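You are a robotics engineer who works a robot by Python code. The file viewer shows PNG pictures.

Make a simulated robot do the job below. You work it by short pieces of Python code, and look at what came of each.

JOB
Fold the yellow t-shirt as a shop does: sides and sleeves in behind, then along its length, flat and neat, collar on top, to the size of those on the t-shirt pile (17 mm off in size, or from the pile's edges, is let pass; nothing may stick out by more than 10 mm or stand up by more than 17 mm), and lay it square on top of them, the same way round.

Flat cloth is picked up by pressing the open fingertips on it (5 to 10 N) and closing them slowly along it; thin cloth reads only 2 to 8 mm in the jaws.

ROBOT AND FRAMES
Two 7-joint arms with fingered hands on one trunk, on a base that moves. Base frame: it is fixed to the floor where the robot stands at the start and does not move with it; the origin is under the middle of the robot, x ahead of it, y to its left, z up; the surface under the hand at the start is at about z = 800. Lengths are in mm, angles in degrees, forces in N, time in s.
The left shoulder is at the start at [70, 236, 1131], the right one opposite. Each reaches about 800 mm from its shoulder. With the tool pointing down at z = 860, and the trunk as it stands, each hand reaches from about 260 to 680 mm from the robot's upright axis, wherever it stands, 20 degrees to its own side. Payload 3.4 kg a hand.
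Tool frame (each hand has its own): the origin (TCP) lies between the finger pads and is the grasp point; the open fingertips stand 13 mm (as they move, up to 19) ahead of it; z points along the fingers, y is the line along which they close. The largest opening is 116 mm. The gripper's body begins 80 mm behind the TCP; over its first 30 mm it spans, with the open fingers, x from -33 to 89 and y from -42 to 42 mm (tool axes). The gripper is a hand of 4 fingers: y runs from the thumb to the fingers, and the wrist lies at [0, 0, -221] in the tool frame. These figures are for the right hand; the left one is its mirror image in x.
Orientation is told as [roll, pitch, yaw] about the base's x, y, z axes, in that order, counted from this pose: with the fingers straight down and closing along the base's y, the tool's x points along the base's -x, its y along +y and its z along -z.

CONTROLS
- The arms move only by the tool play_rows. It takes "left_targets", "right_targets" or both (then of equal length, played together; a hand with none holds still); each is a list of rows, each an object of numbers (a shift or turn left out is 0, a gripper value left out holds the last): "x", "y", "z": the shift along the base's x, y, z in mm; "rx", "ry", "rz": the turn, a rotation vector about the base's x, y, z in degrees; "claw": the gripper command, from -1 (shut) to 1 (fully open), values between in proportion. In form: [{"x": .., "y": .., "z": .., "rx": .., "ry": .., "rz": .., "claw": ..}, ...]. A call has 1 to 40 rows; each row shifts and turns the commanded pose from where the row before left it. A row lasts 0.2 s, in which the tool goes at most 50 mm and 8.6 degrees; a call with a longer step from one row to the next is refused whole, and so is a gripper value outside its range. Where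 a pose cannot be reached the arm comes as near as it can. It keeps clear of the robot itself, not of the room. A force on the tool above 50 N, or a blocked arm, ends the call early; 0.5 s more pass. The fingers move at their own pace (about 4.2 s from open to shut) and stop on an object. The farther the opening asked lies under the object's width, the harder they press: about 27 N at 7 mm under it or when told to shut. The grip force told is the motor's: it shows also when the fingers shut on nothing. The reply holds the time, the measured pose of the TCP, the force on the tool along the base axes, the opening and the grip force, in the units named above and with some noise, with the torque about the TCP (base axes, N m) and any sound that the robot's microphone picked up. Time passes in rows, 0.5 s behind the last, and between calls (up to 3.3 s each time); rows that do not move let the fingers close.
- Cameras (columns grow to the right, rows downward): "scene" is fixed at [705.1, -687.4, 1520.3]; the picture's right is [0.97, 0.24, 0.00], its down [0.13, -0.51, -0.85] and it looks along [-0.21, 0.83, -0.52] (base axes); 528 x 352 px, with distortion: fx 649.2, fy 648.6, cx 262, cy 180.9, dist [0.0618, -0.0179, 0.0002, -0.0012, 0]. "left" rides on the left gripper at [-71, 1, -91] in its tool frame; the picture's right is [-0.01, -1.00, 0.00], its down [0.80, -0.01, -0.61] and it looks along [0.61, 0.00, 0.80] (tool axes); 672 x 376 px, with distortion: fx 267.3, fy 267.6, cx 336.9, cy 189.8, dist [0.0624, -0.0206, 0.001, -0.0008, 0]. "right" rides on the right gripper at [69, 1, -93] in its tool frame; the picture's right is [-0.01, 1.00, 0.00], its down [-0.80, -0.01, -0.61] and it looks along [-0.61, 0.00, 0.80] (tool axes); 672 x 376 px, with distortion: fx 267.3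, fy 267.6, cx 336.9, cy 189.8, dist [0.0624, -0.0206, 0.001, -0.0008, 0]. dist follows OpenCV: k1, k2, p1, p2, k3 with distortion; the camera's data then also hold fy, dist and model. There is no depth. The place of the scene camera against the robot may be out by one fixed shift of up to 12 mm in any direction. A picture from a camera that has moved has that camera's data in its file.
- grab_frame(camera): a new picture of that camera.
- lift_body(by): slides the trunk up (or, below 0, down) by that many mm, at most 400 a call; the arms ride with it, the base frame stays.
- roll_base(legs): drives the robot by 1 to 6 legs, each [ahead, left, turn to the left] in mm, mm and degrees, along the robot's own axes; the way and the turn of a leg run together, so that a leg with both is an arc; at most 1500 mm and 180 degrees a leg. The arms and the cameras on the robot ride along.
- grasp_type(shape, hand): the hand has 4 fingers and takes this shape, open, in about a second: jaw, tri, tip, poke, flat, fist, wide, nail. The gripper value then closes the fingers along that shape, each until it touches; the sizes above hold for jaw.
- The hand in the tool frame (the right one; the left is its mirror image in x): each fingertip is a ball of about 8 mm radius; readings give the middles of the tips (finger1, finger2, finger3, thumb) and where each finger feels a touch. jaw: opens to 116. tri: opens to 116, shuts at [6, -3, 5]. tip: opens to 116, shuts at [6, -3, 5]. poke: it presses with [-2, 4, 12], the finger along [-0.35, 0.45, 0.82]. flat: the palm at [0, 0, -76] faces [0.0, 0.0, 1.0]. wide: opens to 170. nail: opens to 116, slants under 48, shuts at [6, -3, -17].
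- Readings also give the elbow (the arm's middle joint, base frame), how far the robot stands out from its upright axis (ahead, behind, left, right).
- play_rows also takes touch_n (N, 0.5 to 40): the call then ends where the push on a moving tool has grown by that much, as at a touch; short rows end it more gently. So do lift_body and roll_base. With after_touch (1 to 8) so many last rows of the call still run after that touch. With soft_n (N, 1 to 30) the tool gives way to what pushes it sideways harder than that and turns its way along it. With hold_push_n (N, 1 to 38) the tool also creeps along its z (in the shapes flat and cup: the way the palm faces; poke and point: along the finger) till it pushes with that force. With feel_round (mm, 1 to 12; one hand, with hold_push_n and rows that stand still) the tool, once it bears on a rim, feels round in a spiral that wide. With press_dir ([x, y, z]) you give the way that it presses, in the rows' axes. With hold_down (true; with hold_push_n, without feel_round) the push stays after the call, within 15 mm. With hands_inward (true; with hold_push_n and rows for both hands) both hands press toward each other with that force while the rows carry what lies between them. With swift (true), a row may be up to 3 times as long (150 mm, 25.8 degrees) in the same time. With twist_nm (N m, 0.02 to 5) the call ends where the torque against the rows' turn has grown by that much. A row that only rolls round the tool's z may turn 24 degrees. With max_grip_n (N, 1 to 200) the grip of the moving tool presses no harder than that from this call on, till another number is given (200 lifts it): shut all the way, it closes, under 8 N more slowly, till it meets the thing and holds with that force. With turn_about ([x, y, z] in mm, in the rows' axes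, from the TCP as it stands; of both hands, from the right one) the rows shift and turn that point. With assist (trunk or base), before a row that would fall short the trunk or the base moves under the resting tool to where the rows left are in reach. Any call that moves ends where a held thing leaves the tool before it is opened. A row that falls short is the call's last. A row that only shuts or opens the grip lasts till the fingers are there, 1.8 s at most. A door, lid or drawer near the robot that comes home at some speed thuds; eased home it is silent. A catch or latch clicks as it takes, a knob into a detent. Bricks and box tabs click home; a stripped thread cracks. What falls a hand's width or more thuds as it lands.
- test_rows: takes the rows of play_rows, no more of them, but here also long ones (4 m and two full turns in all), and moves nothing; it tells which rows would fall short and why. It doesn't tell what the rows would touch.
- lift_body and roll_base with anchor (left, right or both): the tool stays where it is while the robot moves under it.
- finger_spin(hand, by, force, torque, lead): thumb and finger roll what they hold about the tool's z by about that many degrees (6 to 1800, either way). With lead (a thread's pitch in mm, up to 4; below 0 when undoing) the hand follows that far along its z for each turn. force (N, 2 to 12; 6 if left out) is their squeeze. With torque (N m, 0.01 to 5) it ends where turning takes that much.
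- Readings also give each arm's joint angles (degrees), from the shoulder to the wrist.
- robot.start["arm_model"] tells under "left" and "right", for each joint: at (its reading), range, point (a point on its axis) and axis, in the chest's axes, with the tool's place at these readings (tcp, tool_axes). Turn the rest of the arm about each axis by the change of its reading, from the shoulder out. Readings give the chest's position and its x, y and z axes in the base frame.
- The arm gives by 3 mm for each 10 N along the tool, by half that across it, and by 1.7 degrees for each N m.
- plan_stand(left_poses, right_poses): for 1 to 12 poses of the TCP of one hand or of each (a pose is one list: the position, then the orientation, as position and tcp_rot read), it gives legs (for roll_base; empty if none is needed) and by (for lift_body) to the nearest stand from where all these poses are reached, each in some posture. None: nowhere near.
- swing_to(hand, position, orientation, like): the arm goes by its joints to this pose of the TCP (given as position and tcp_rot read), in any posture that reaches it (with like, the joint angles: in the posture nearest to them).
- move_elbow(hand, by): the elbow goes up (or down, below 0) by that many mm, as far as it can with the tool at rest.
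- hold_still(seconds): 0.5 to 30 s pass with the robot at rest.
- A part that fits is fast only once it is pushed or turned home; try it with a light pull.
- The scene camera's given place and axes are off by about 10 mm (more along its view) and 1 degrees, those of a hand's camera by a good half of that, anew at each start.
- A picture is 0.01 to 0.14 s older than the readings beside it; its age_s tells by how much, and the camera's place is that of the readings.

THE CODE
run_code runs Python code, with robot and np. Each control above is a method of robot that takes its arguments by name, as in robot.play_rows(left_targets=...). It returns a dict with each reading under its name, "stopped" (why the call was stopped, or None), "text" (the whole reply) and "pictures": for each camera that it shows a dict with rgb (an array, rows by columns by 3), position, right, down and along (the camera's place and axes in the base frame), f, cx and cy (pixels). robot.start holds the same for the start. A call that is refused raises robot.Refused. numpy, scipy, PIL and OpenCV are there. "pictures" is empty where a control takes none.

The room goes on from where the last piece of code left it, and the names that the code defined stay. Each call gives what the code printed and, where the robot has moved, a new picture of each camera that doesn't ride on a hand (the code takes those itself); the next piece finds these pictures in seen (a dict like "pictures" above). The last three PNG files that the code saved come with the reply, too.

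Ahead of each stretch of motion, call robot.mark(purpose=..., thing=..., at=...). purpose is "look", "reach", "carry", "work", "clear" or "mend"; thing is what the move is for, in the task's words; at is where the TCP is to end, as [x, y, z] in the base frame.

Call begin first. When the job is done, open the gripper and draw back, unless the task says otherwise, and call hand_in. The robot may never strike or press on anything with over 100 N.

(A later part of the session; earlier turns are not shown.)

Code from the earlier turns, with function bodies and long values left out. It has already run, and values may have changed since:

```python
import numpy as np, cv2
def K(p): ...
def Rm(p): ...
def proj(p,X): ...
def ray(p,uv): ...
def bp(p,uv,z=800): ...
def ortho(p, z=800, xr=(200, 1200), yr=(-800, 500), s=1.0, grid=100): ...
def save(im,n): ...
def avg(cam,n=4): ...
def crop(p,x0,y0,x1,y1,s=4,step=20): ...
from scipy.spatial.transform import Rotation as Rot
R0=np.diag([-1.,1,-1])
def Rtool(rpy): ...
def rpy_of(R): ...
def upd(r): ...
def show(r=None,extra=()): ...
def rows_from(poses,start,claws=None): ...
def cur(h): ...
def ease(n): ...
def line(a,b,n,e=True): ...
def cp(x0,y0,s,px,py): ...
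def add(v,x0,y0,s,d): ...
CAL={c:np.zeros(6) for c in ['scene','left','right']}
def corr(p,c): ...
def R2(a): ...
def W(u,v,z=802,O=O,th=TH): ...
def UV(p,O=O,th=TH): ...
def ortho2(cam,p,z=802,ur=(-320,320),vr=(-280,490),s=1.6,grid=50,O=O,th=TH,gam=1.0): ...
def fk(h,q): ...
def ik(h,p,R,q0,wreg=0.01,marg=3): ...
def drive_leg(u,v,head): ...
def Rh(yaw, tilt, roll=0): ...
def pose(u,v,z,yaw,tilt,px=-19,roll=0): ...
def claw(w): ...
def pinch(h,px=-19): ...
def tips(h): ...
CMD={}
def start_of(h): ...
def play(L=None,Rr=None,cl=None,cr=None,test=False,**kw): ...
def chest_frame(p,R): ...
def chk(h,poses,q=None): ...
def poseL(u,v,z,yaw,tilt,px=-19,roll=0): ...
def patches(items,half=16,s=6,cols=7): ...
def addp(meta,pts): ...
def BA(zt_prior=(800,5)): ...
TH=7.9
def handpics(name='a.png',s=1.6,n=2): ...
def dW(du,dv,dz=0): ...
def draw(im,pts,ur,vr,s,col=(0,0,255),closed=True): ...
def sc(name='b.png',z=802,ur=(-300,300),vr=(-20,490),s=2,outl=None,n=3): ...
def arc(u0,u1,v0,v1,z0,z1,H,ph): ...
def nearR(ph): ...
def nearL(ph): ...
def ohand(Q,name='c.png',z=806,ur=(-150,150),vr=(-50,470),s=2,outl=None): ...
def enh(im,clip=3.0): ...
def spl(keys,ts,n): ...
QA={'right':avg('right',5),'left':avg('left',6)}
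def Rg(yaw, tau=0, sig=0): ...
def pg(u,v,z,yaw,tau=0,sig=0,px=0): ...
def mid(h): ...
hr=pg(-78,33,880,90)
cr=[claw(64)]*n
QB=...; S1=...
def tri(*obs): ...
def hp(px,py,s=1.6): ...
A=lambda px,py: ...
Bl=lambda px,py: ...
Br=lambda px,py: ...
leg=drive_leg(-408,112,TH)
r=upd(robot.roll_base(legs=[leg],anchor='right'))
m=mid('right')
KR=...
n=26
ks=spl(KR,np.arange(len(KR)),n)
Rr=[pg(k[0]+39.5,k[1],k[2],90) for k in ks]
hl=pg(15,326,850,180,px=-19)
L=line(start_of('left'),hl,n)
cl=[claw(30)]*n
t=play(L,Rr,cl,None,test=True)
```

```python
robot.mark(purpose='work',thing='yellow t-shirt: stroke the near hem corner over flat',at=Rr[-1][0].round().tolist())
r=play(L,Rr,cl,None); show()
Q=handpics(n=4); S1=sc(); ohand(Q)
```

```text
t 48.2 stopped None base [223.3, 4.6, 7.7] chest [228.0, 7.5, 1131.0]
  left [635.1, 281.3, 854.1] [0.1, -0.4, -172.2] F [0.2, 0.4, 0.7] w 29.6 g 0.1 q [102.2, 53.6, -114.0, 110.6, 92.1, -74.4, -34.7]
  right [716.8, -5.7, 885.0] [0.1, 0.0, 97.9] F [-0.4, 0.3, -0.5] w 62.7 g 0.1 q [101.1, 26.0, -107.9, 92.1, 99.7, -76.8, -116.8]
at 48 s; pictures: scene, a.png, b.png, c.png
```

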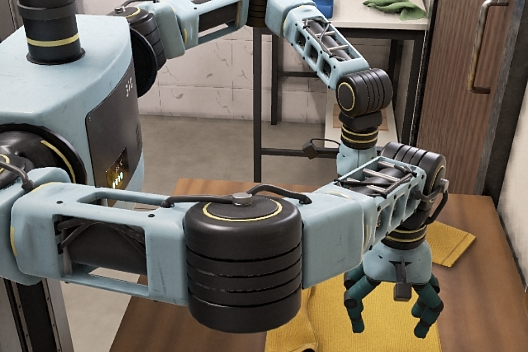

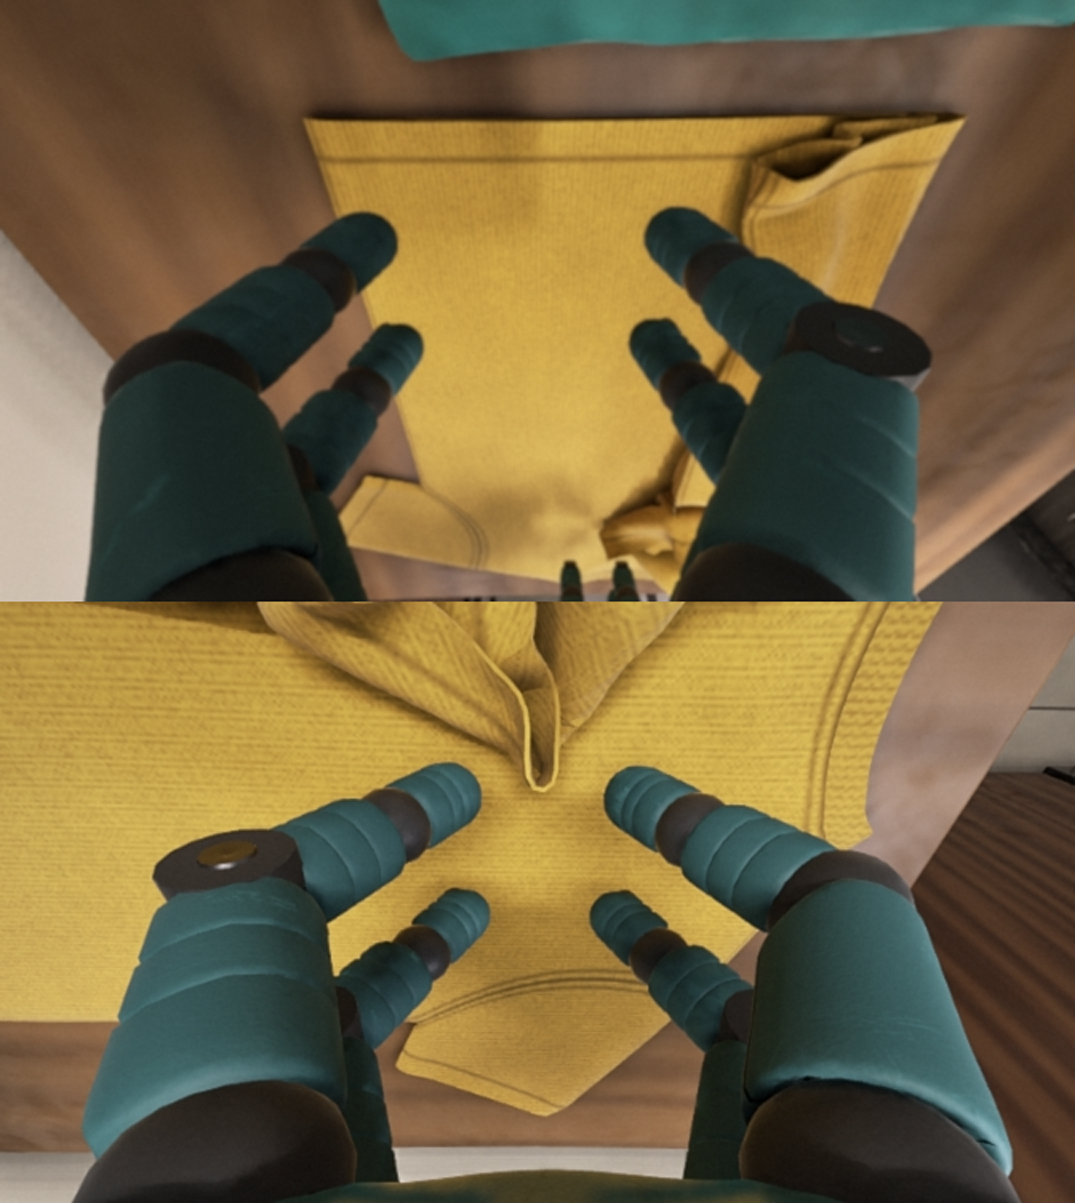

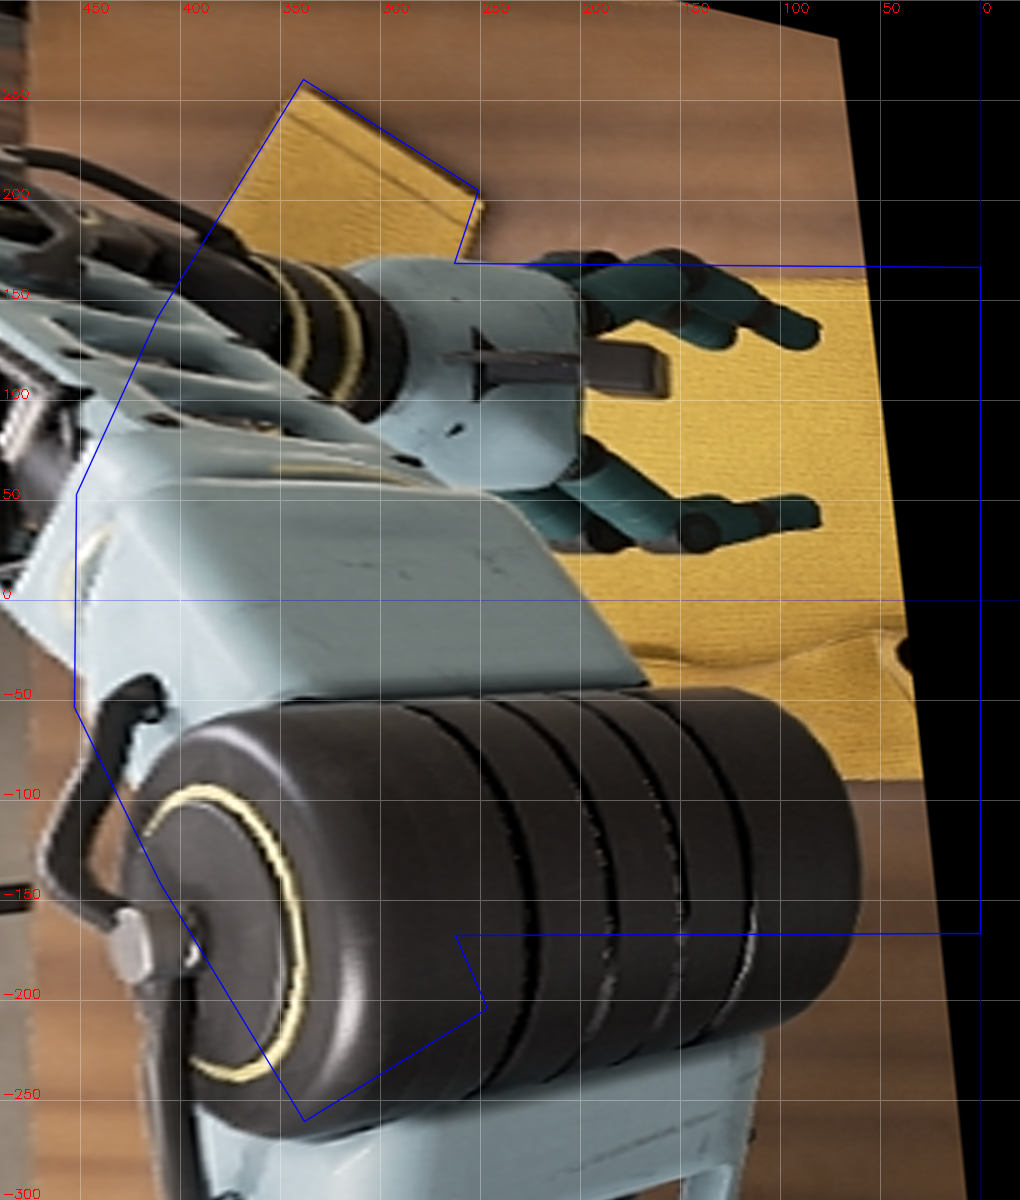

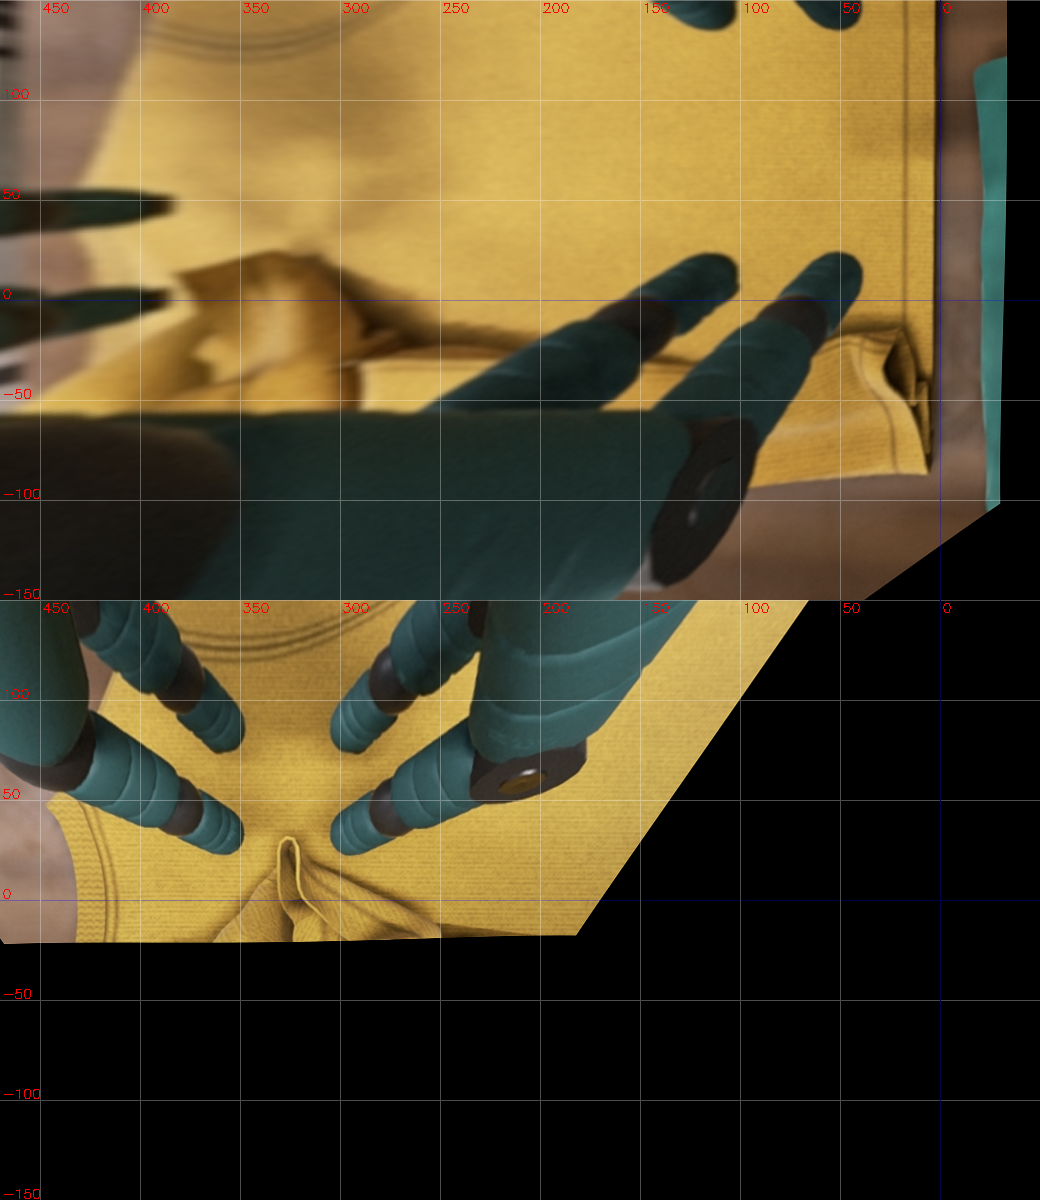

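```python
g=pg(14,325.5,818,180,px=-19)
L=line(start_of('left'),g,5); cl=[claw(26)]*5
robot.mark(purpose='mend',thing='yellow t-shirt: grip the near cuff from both faces',at=g[0].round().tolist())
r=play(L+[g]*6,None,cl+[-1]*6); show()
Q=handpics(n=2)
```

```text
t 52.3 stopped None base [223.3, 4.6, 7.7] chest [228.2, 7.3, 1131.0]
  left [634.3, 280.8, 822.3] [0.0, -0.4, -172.1] F [-0.4, 0.7, 1.0] w 0.0 g 27.2 q [98.2, 52.5, -115.2, 109.3, 88.8, -70.9, -34.1]
  right [716.9, -6.0, 884.7] [0.1, 0.0, 98.0] F [-0.2, 0.3, -0.7] w 62.7 g 0.1 q [101.1, 26.0, -107.9, 92.0, 99.7, -76.8, -116.8]
at 52 s; pictures: scene, a.png
```

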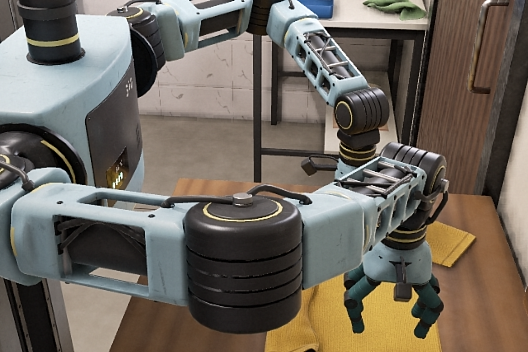

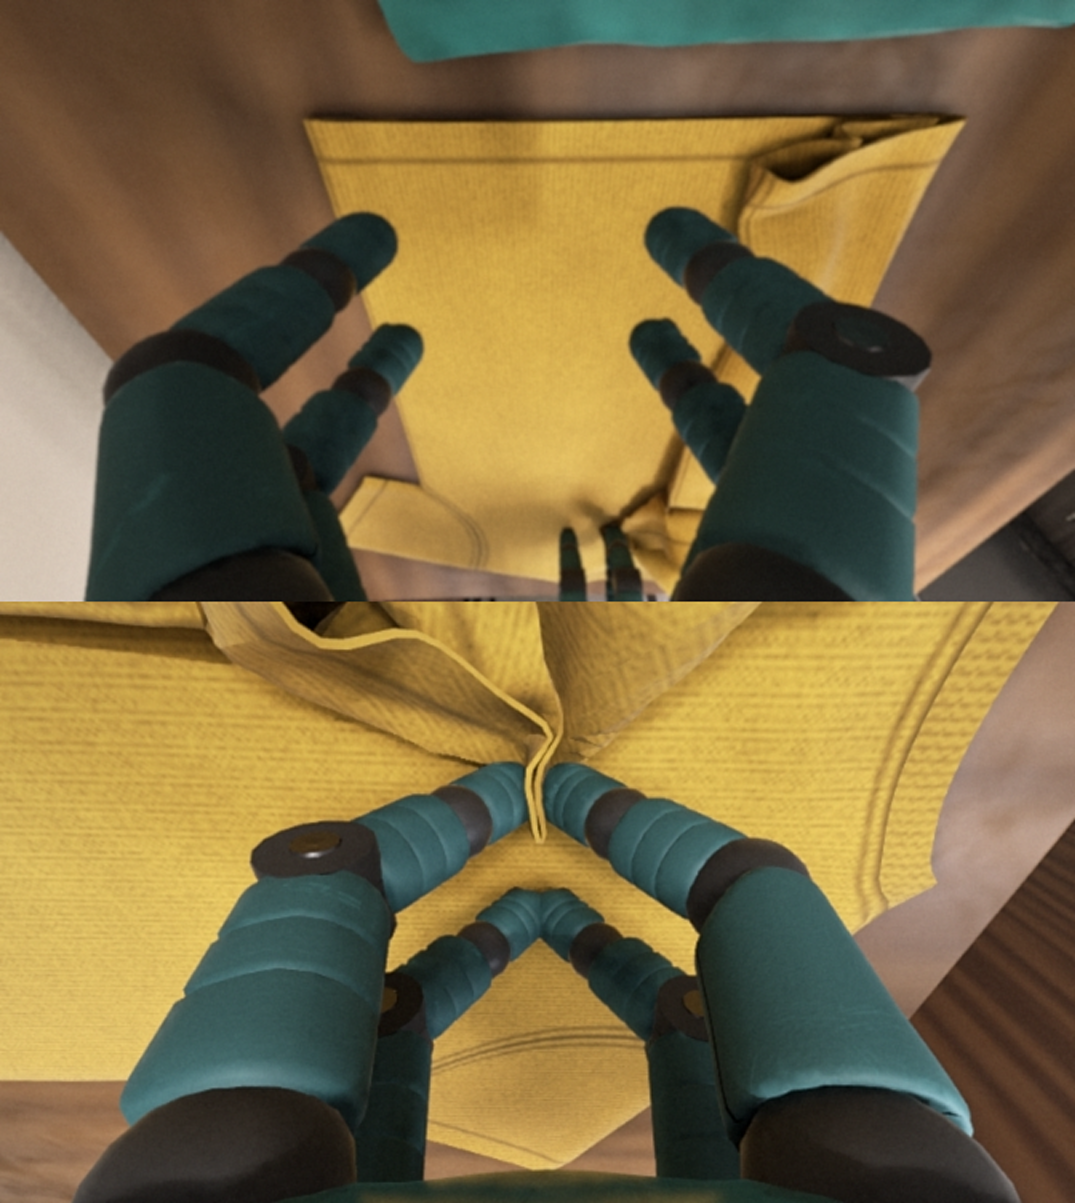

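```python
KL=[(14,325.5,818,180,0,0),(14,325,842,190,0,0),(20,323,868,210,-8,5),(33,320,862,228,-20,12),(43,318,838,238,-29,18)]
n=14
L=[pg(*k,px=-19) for k in spl(KL,[0,1,2,3,4],n)]
t=play(L,test=True)
if t.startswith('every row'):
    robot.mark(purpose='work',thing='yellow t-shirt: draw the near sleeve straight',at=L[-1][0].round().tolist())
    r=play(L); show()
    Q=handpics(n=3); S1=sc(); ohand(Q)
```

```text
every row is in reach
left fingertips at the last pose, as now bent (base frame): [[652.0, 272.0, 832.0], [665.0, 308.0, 835.0], [657.0, 311.0, 840.0], [640.0, 277.0, 840.0]]
t 55.6 stopped None base [223.3, 4.6, 7.7] chest [228.9, 6.9, 1130.3]
  left [655.7, 290.6, 841.5] [-34.2, -0.5, -114.3] F [0.5, 0.1, -0.7] w 0.0 g 27.0 q [93.3, 23.2, -116.6, 66.5, 108.5, -102.0, 7.3]
  right [717.0, -6.2, 884.7] [0.1, 0.0, 98.0] F [-0.5, 0.0, -0.7] w 62.7 g 0.0 q [101.2, 26.0, -107.9, 92.2, 99.7, -76.9, -116.7]
at 56 s; pictures: scene, a.png, b.png, c.png
```

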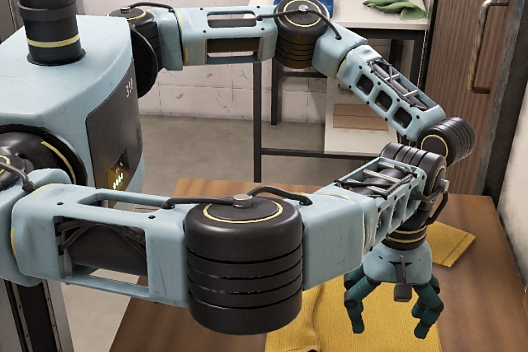

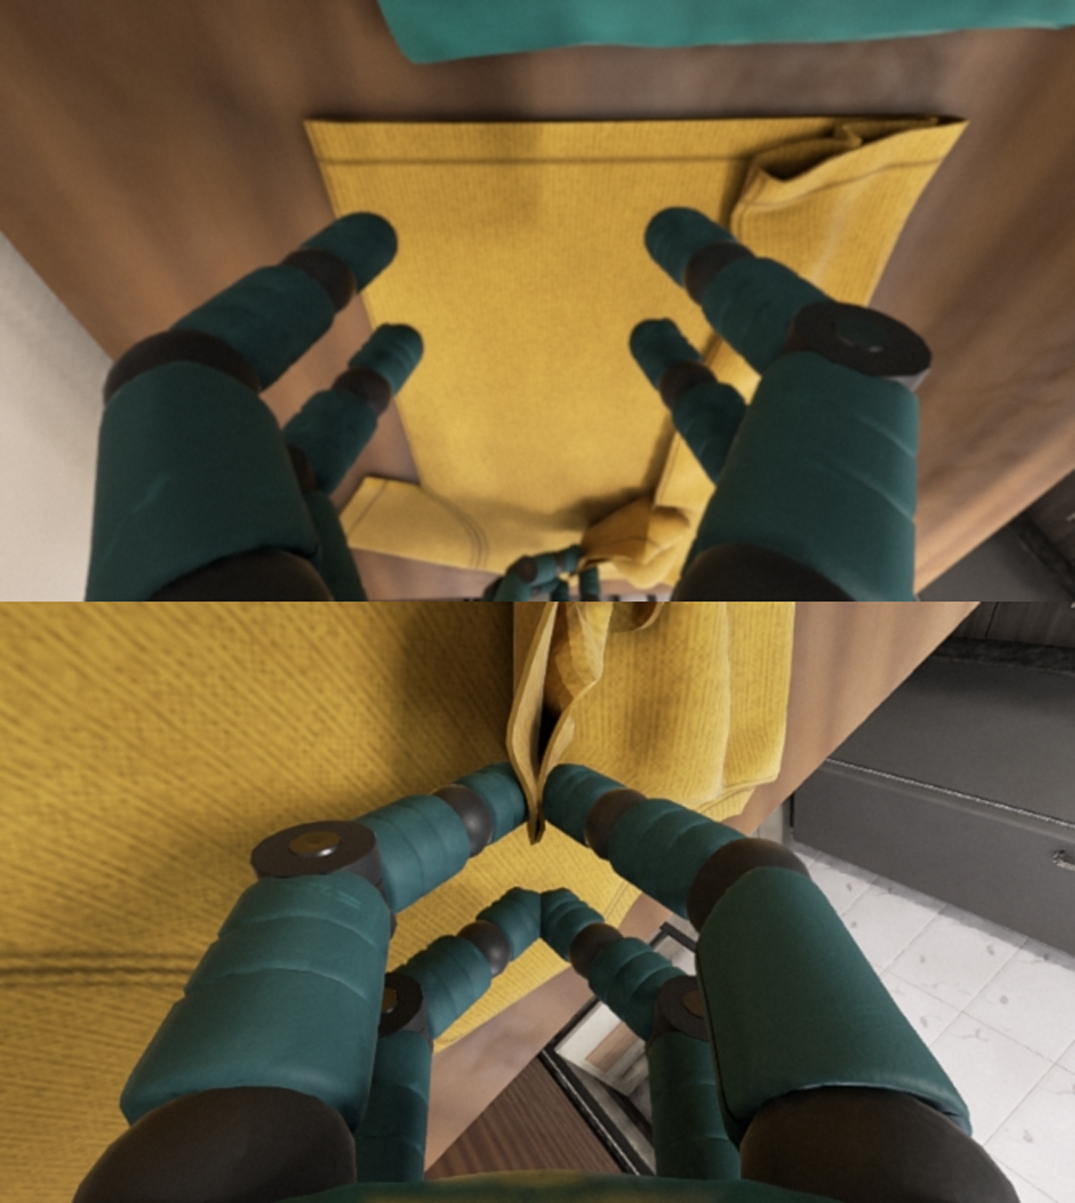

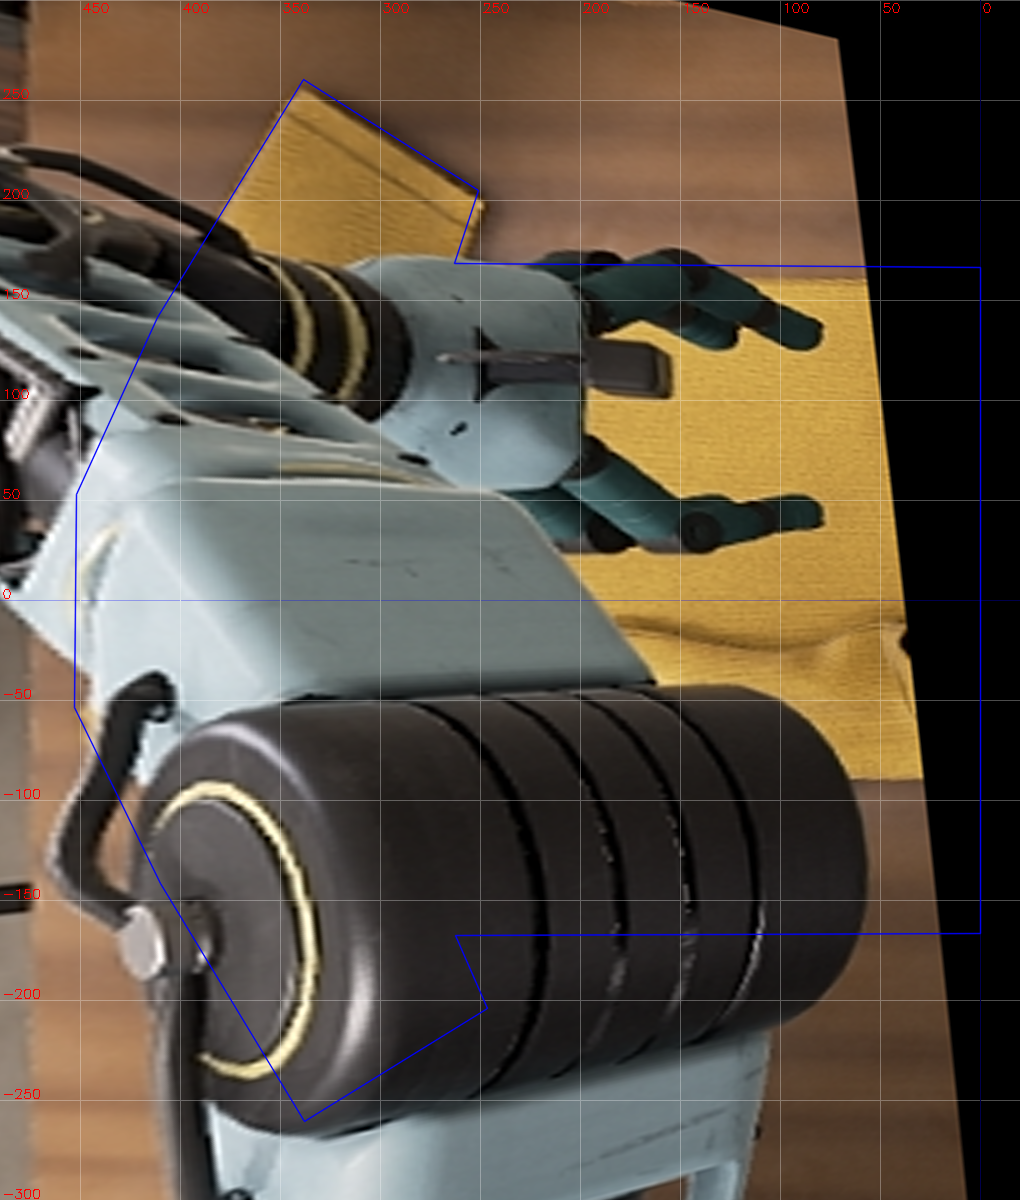

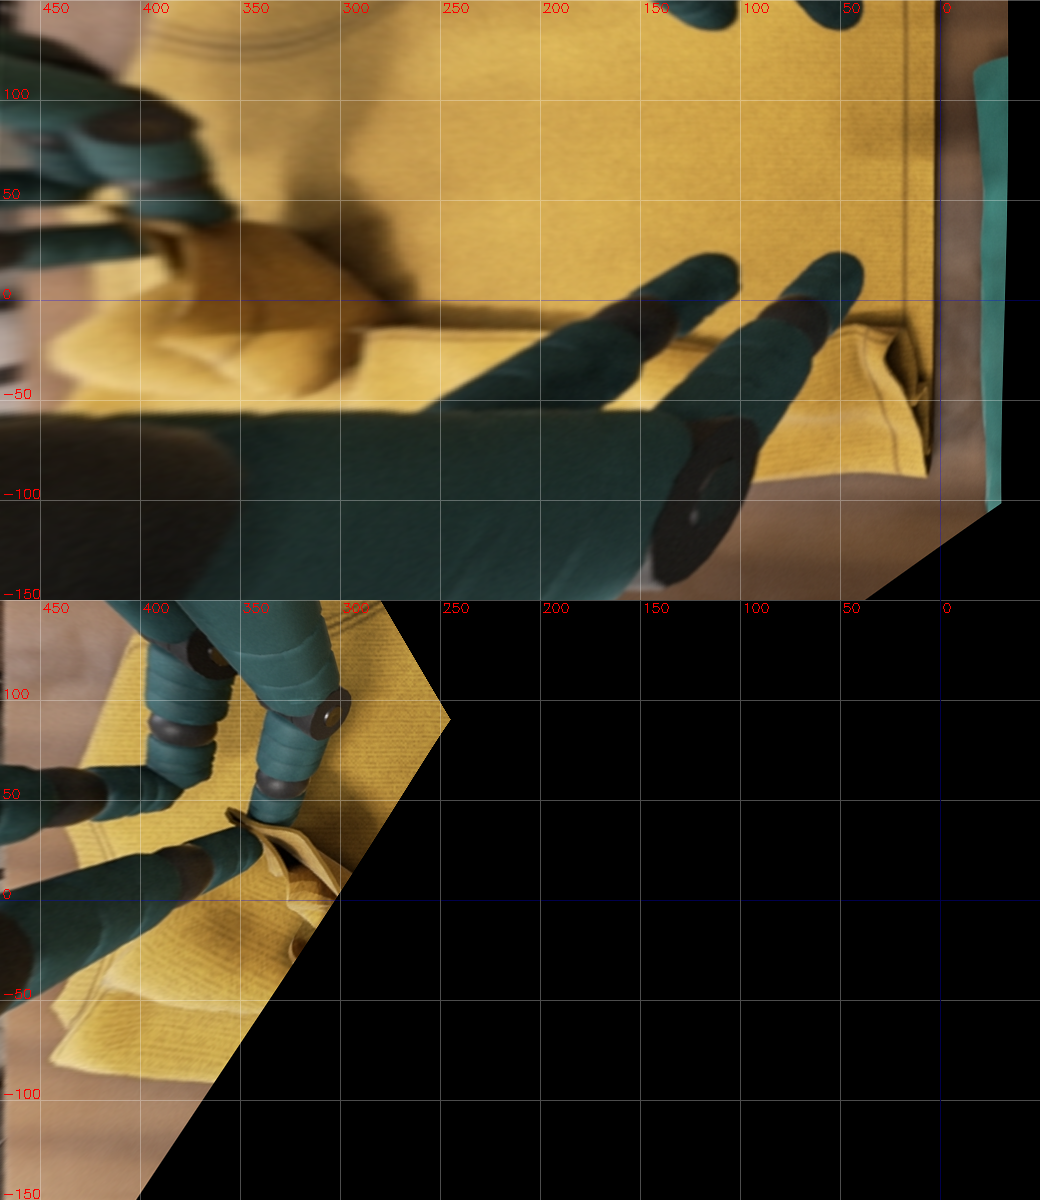

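```python
KL=[(43,318,838,238,-29,18),(47,317,828,238,-30,19),(48,317,827,238,-30,19),(60,310,836,238,-27,17),(58,306,868,238,-16,10),(15,310,900,238,-5,3),(-35,300,895,238,0,0)]
n=18
L=[pg(*k,px=-19) for k in spl(KL,[0,1,2,3,4,5,6],n)]
cl=[-1]*2+[claw(26)]*(n-2)
t=play(L,None,cl,test=True)
if t.startswith('every row'):
    robot.mark(purpose='clear',thing='yellow t-shirt: near cuff',at=L[-1][0].round().tolist())
    r=play(L,None,cl); show()
    Q=handpics(n=4); S1=sc(); ohand(Q)
```

```text
every row is in reach
left fingertips at the last pose, as now bent (base frame): [[578.0, 243.0, 894.0], [591.0, 279.0, 895.0], [582.0, 283.0, 895.0], [565.0, 250.0, 894.0]]
t 60.5 stopped None base [223.3, 4.6, 7.7] chest [228.0, 7.3, 1130.9]
  left [578.3, 263.4, 900.0] [0.1, -0.2, -114.2] F [-0.4, 1.1, -0.3] w 26.5 g 0.0 q [110.0, 60.6, -113.2, 126.2, 94.6, -79.6, 31.2]
  right [717.0, -5.8, 884.6] [0.1, 0.0, 97.9] F [-0.5, 0.1, -0.4] w 62.7 g 0.0 q [101.1, 25.9, -107.9, 91.9, 99.7, -76.8, -116.9]
at 60 s; pictures: scene, a.png, b.png, c.png
```

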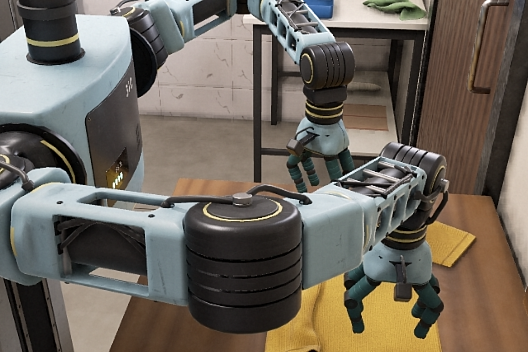

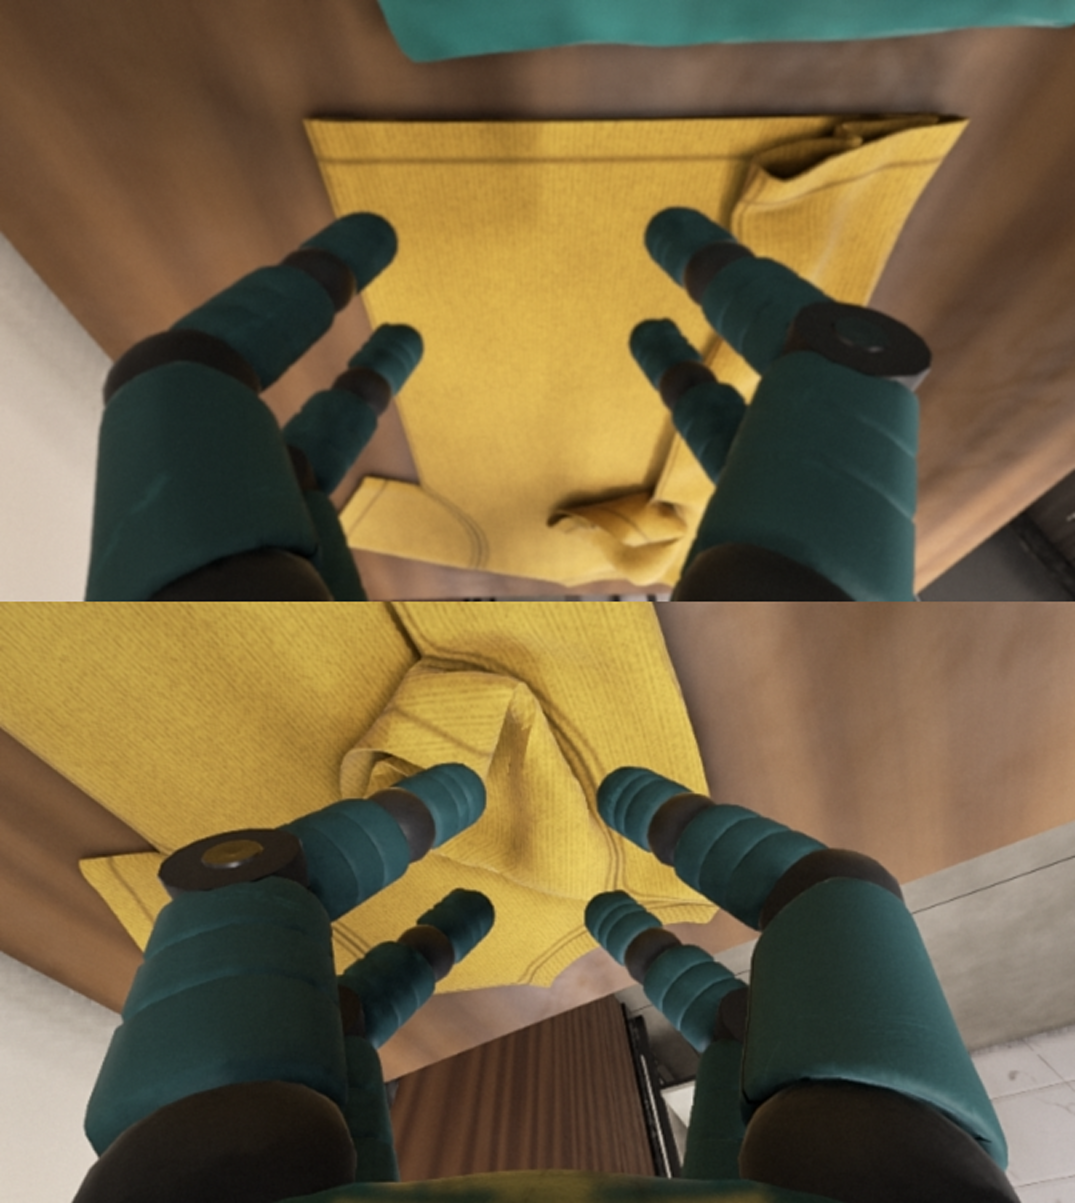

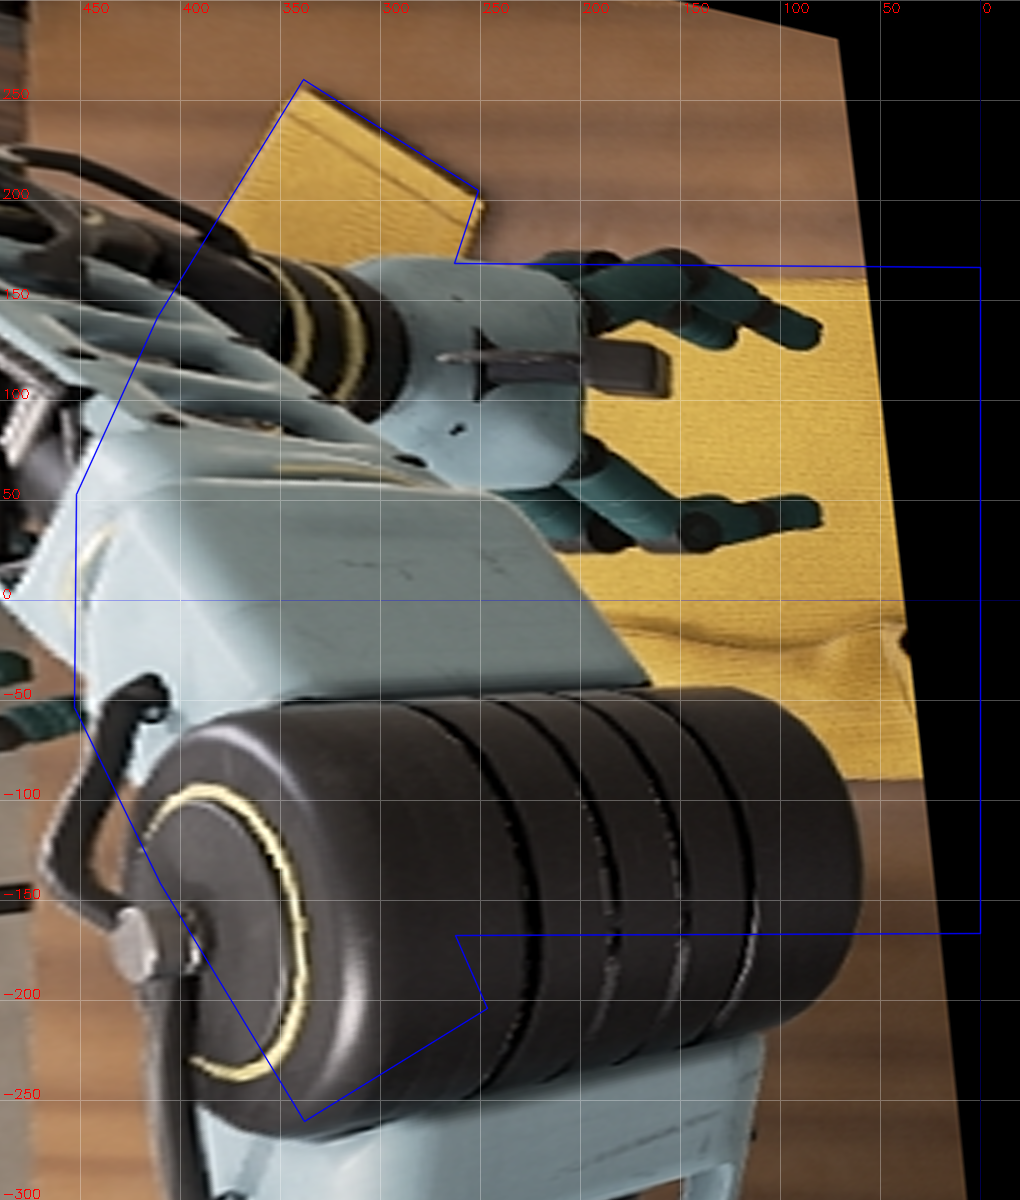

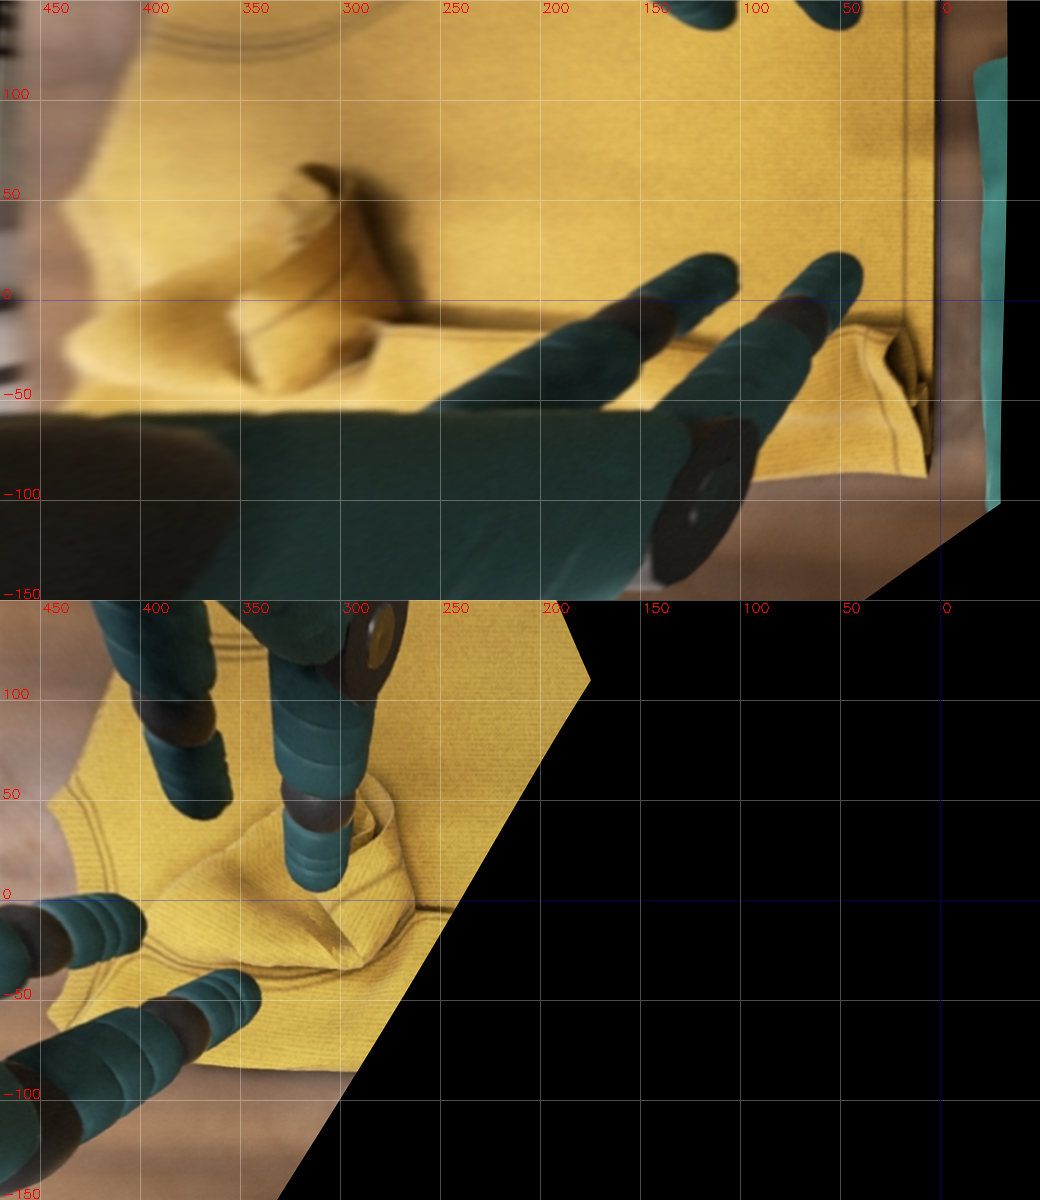

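```python
QC=Q
hl=pg(45,290,872,328,px=19)
n=14
L=line(start_of('left'),hl,n); cl=[claw(6)]*n
t=play(L,None,cl,test=True)
if t.startswith('every row'):
    robot.mark(purpose='mend',thing='yellow t-shirt: spread the near cuff flat',at=hl[0].round().tolist())
    r=play(L,None,cl); show(); print(tips('left').round())
    Q=handpics(n=5); ohand(Q); save(enh(crop(Q['left'],170,0,500,240,4),2),'b.png')
```

```text
every row is in reach
left fingertips at the last pose, as now bent (base frame): [[694.0, 251.0, 872.0], [660.0, 266.0, 872.0], [643.0, 228.0, 872.0], [676.0, 213.0, 872.0]]
t 63.9 stopped None base [223.3, 4.6, 7.7] chest [228.4, 7.1, 1131.8]
  left [668.6, 239.7, 876.9] [-0.1, 0.0, -24.3] F [-0.3, 0.8, -0.2] w 7.0 g 0.0 q [104.8, 42.8, -113.6, 103.2, 97.6, -74.5, 115.1]
  right [717.0, -6.0, 884.7] [0.1, 0.0, 98.0] F [-0.2, 0.0, -0.4] w 62.7 g 0.0 q [101.0, 26.0, -108.0, 92.1, 99.6, -76.7, -116.8]
[[ 84. 280. 872.]
 [ 52. 299. 873.]
 [ 40. 282. 873.]
 [ 71. 261. 873.]]
at 64 s; pictures: scene, a.png, c.png, b.png
```

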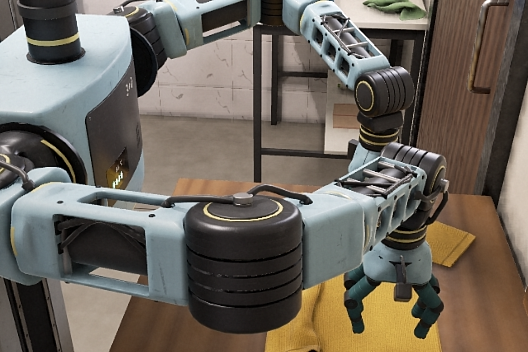

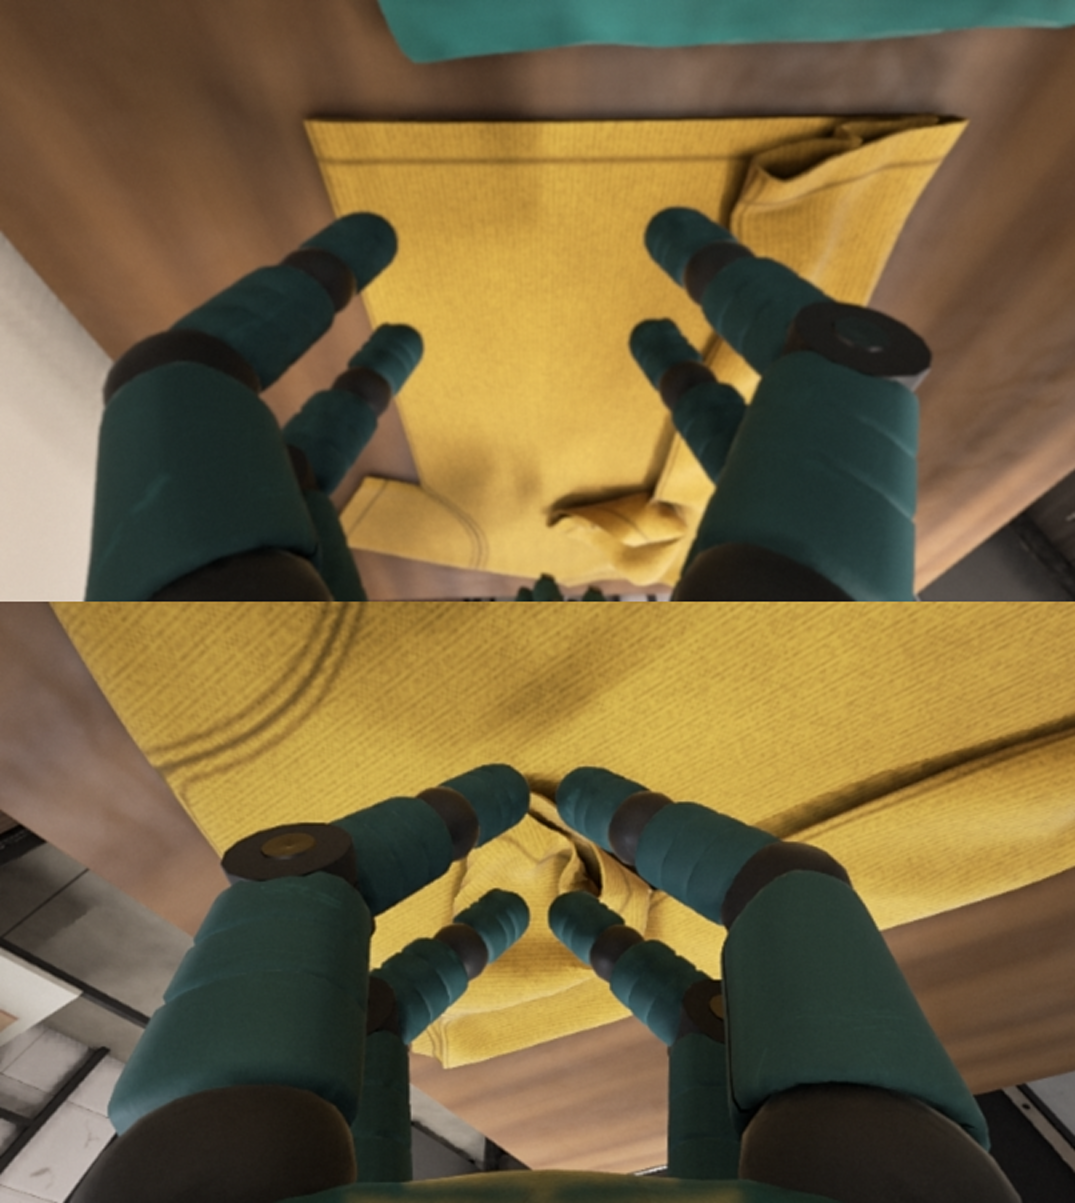

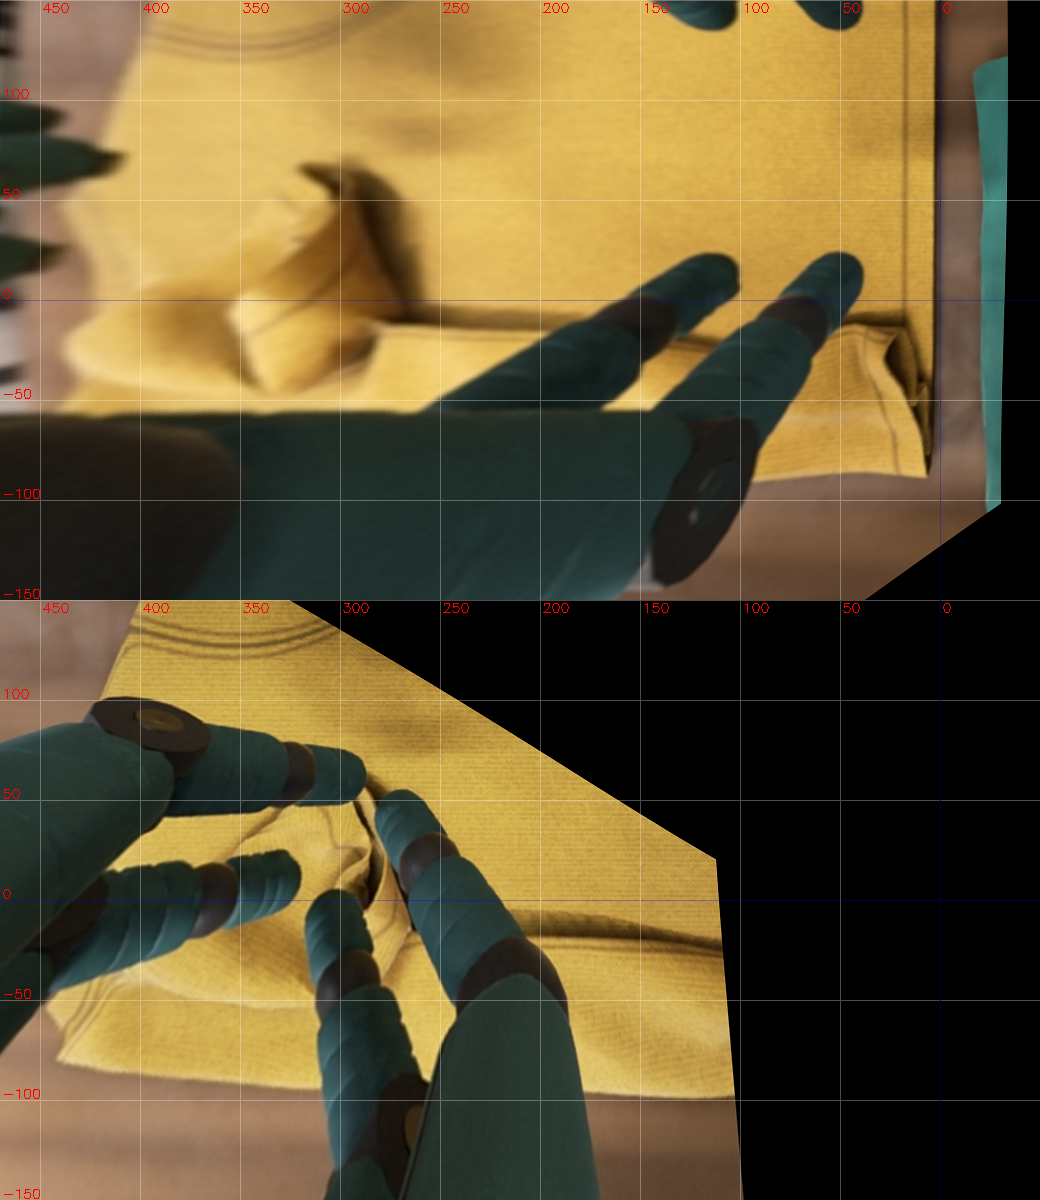

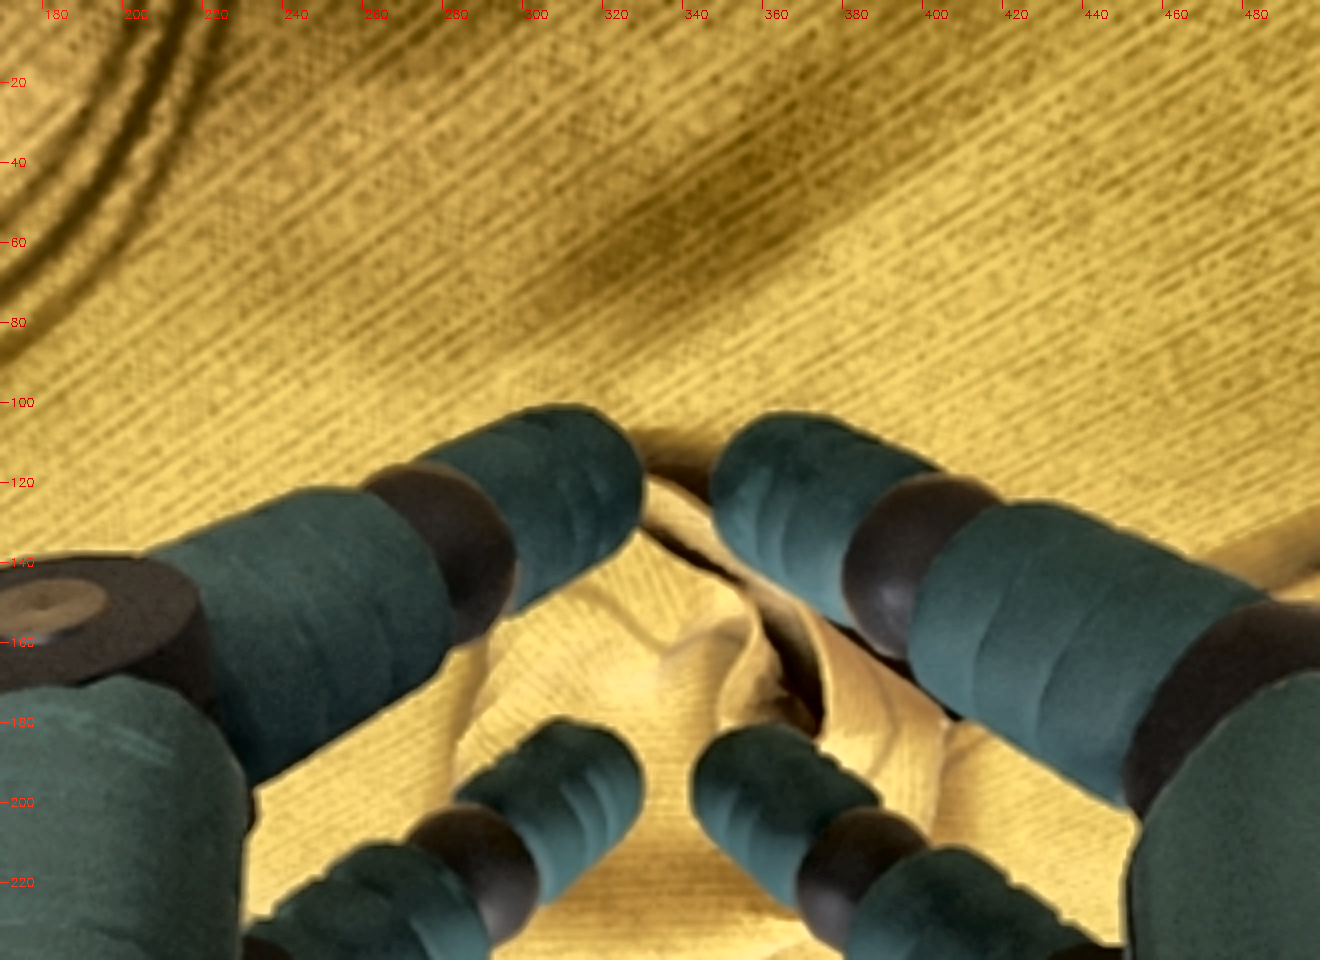

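```python
def pf(u,v,z,yaw,tilt,px):
    # tilt about the closing axis; >0: fingers point along direction 'yaw'
    R=Rh(yaw,tilt); return (W(u,v,z)-R@np.array([px,0,5.]),R)
KL=[(45,290,872,328,0),(-5,312,872,322,12),(-48,336,850,316,23),(-50,337,829,315,25),(-22,311,828,315,25),(3,286,823,315,25),(24,264,818,315,25),(42,246,818,315,23),(52,240,845,322,12),(45,260,895,345,0)]
n=28
L=[pf(*k,19) for k in spl(KL,[0,1,2,2.8,3.8,4.8,5.8,6.6,7.4,8.6],n)]
cl=[claw(6)]*22+[claw(40)]*6
t=play(L,None,cl,test=True)
if t.startswith('every row'):
    robot.mark(purpose='work',thing='yellow t-shirt: stroke the near sleeve flat',at=L[-1][0].round().tolist())
    r=play(L,None,cl); show()
    Q=handpics(n=5); ohand(Q); save(enh(crop(Q['left'],170,50,500,300,4),2),'b.png')
```

```text
every row is in reach
left fingertips at the last pose, as now bent (base frame): [[694.0, 224.0, 895.0], [657.0, 229.0, 896.0], [654.0, 208.0, 896.0], [691.0, 202.0, 896.0]]
Traceback (most recent call last):
  File "code33", line 12, in <module>
    r=play(L,None,cl); show()
  File "code10", line 21, in play
    r=upd(robot.play_rows(**a,**kw))
          ~~~~~~~~~~~~~~~^^^^^^^^^^
Refused: row 26 steps farther than a row can; nothing moved
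at 64 s; pictures: scene
```

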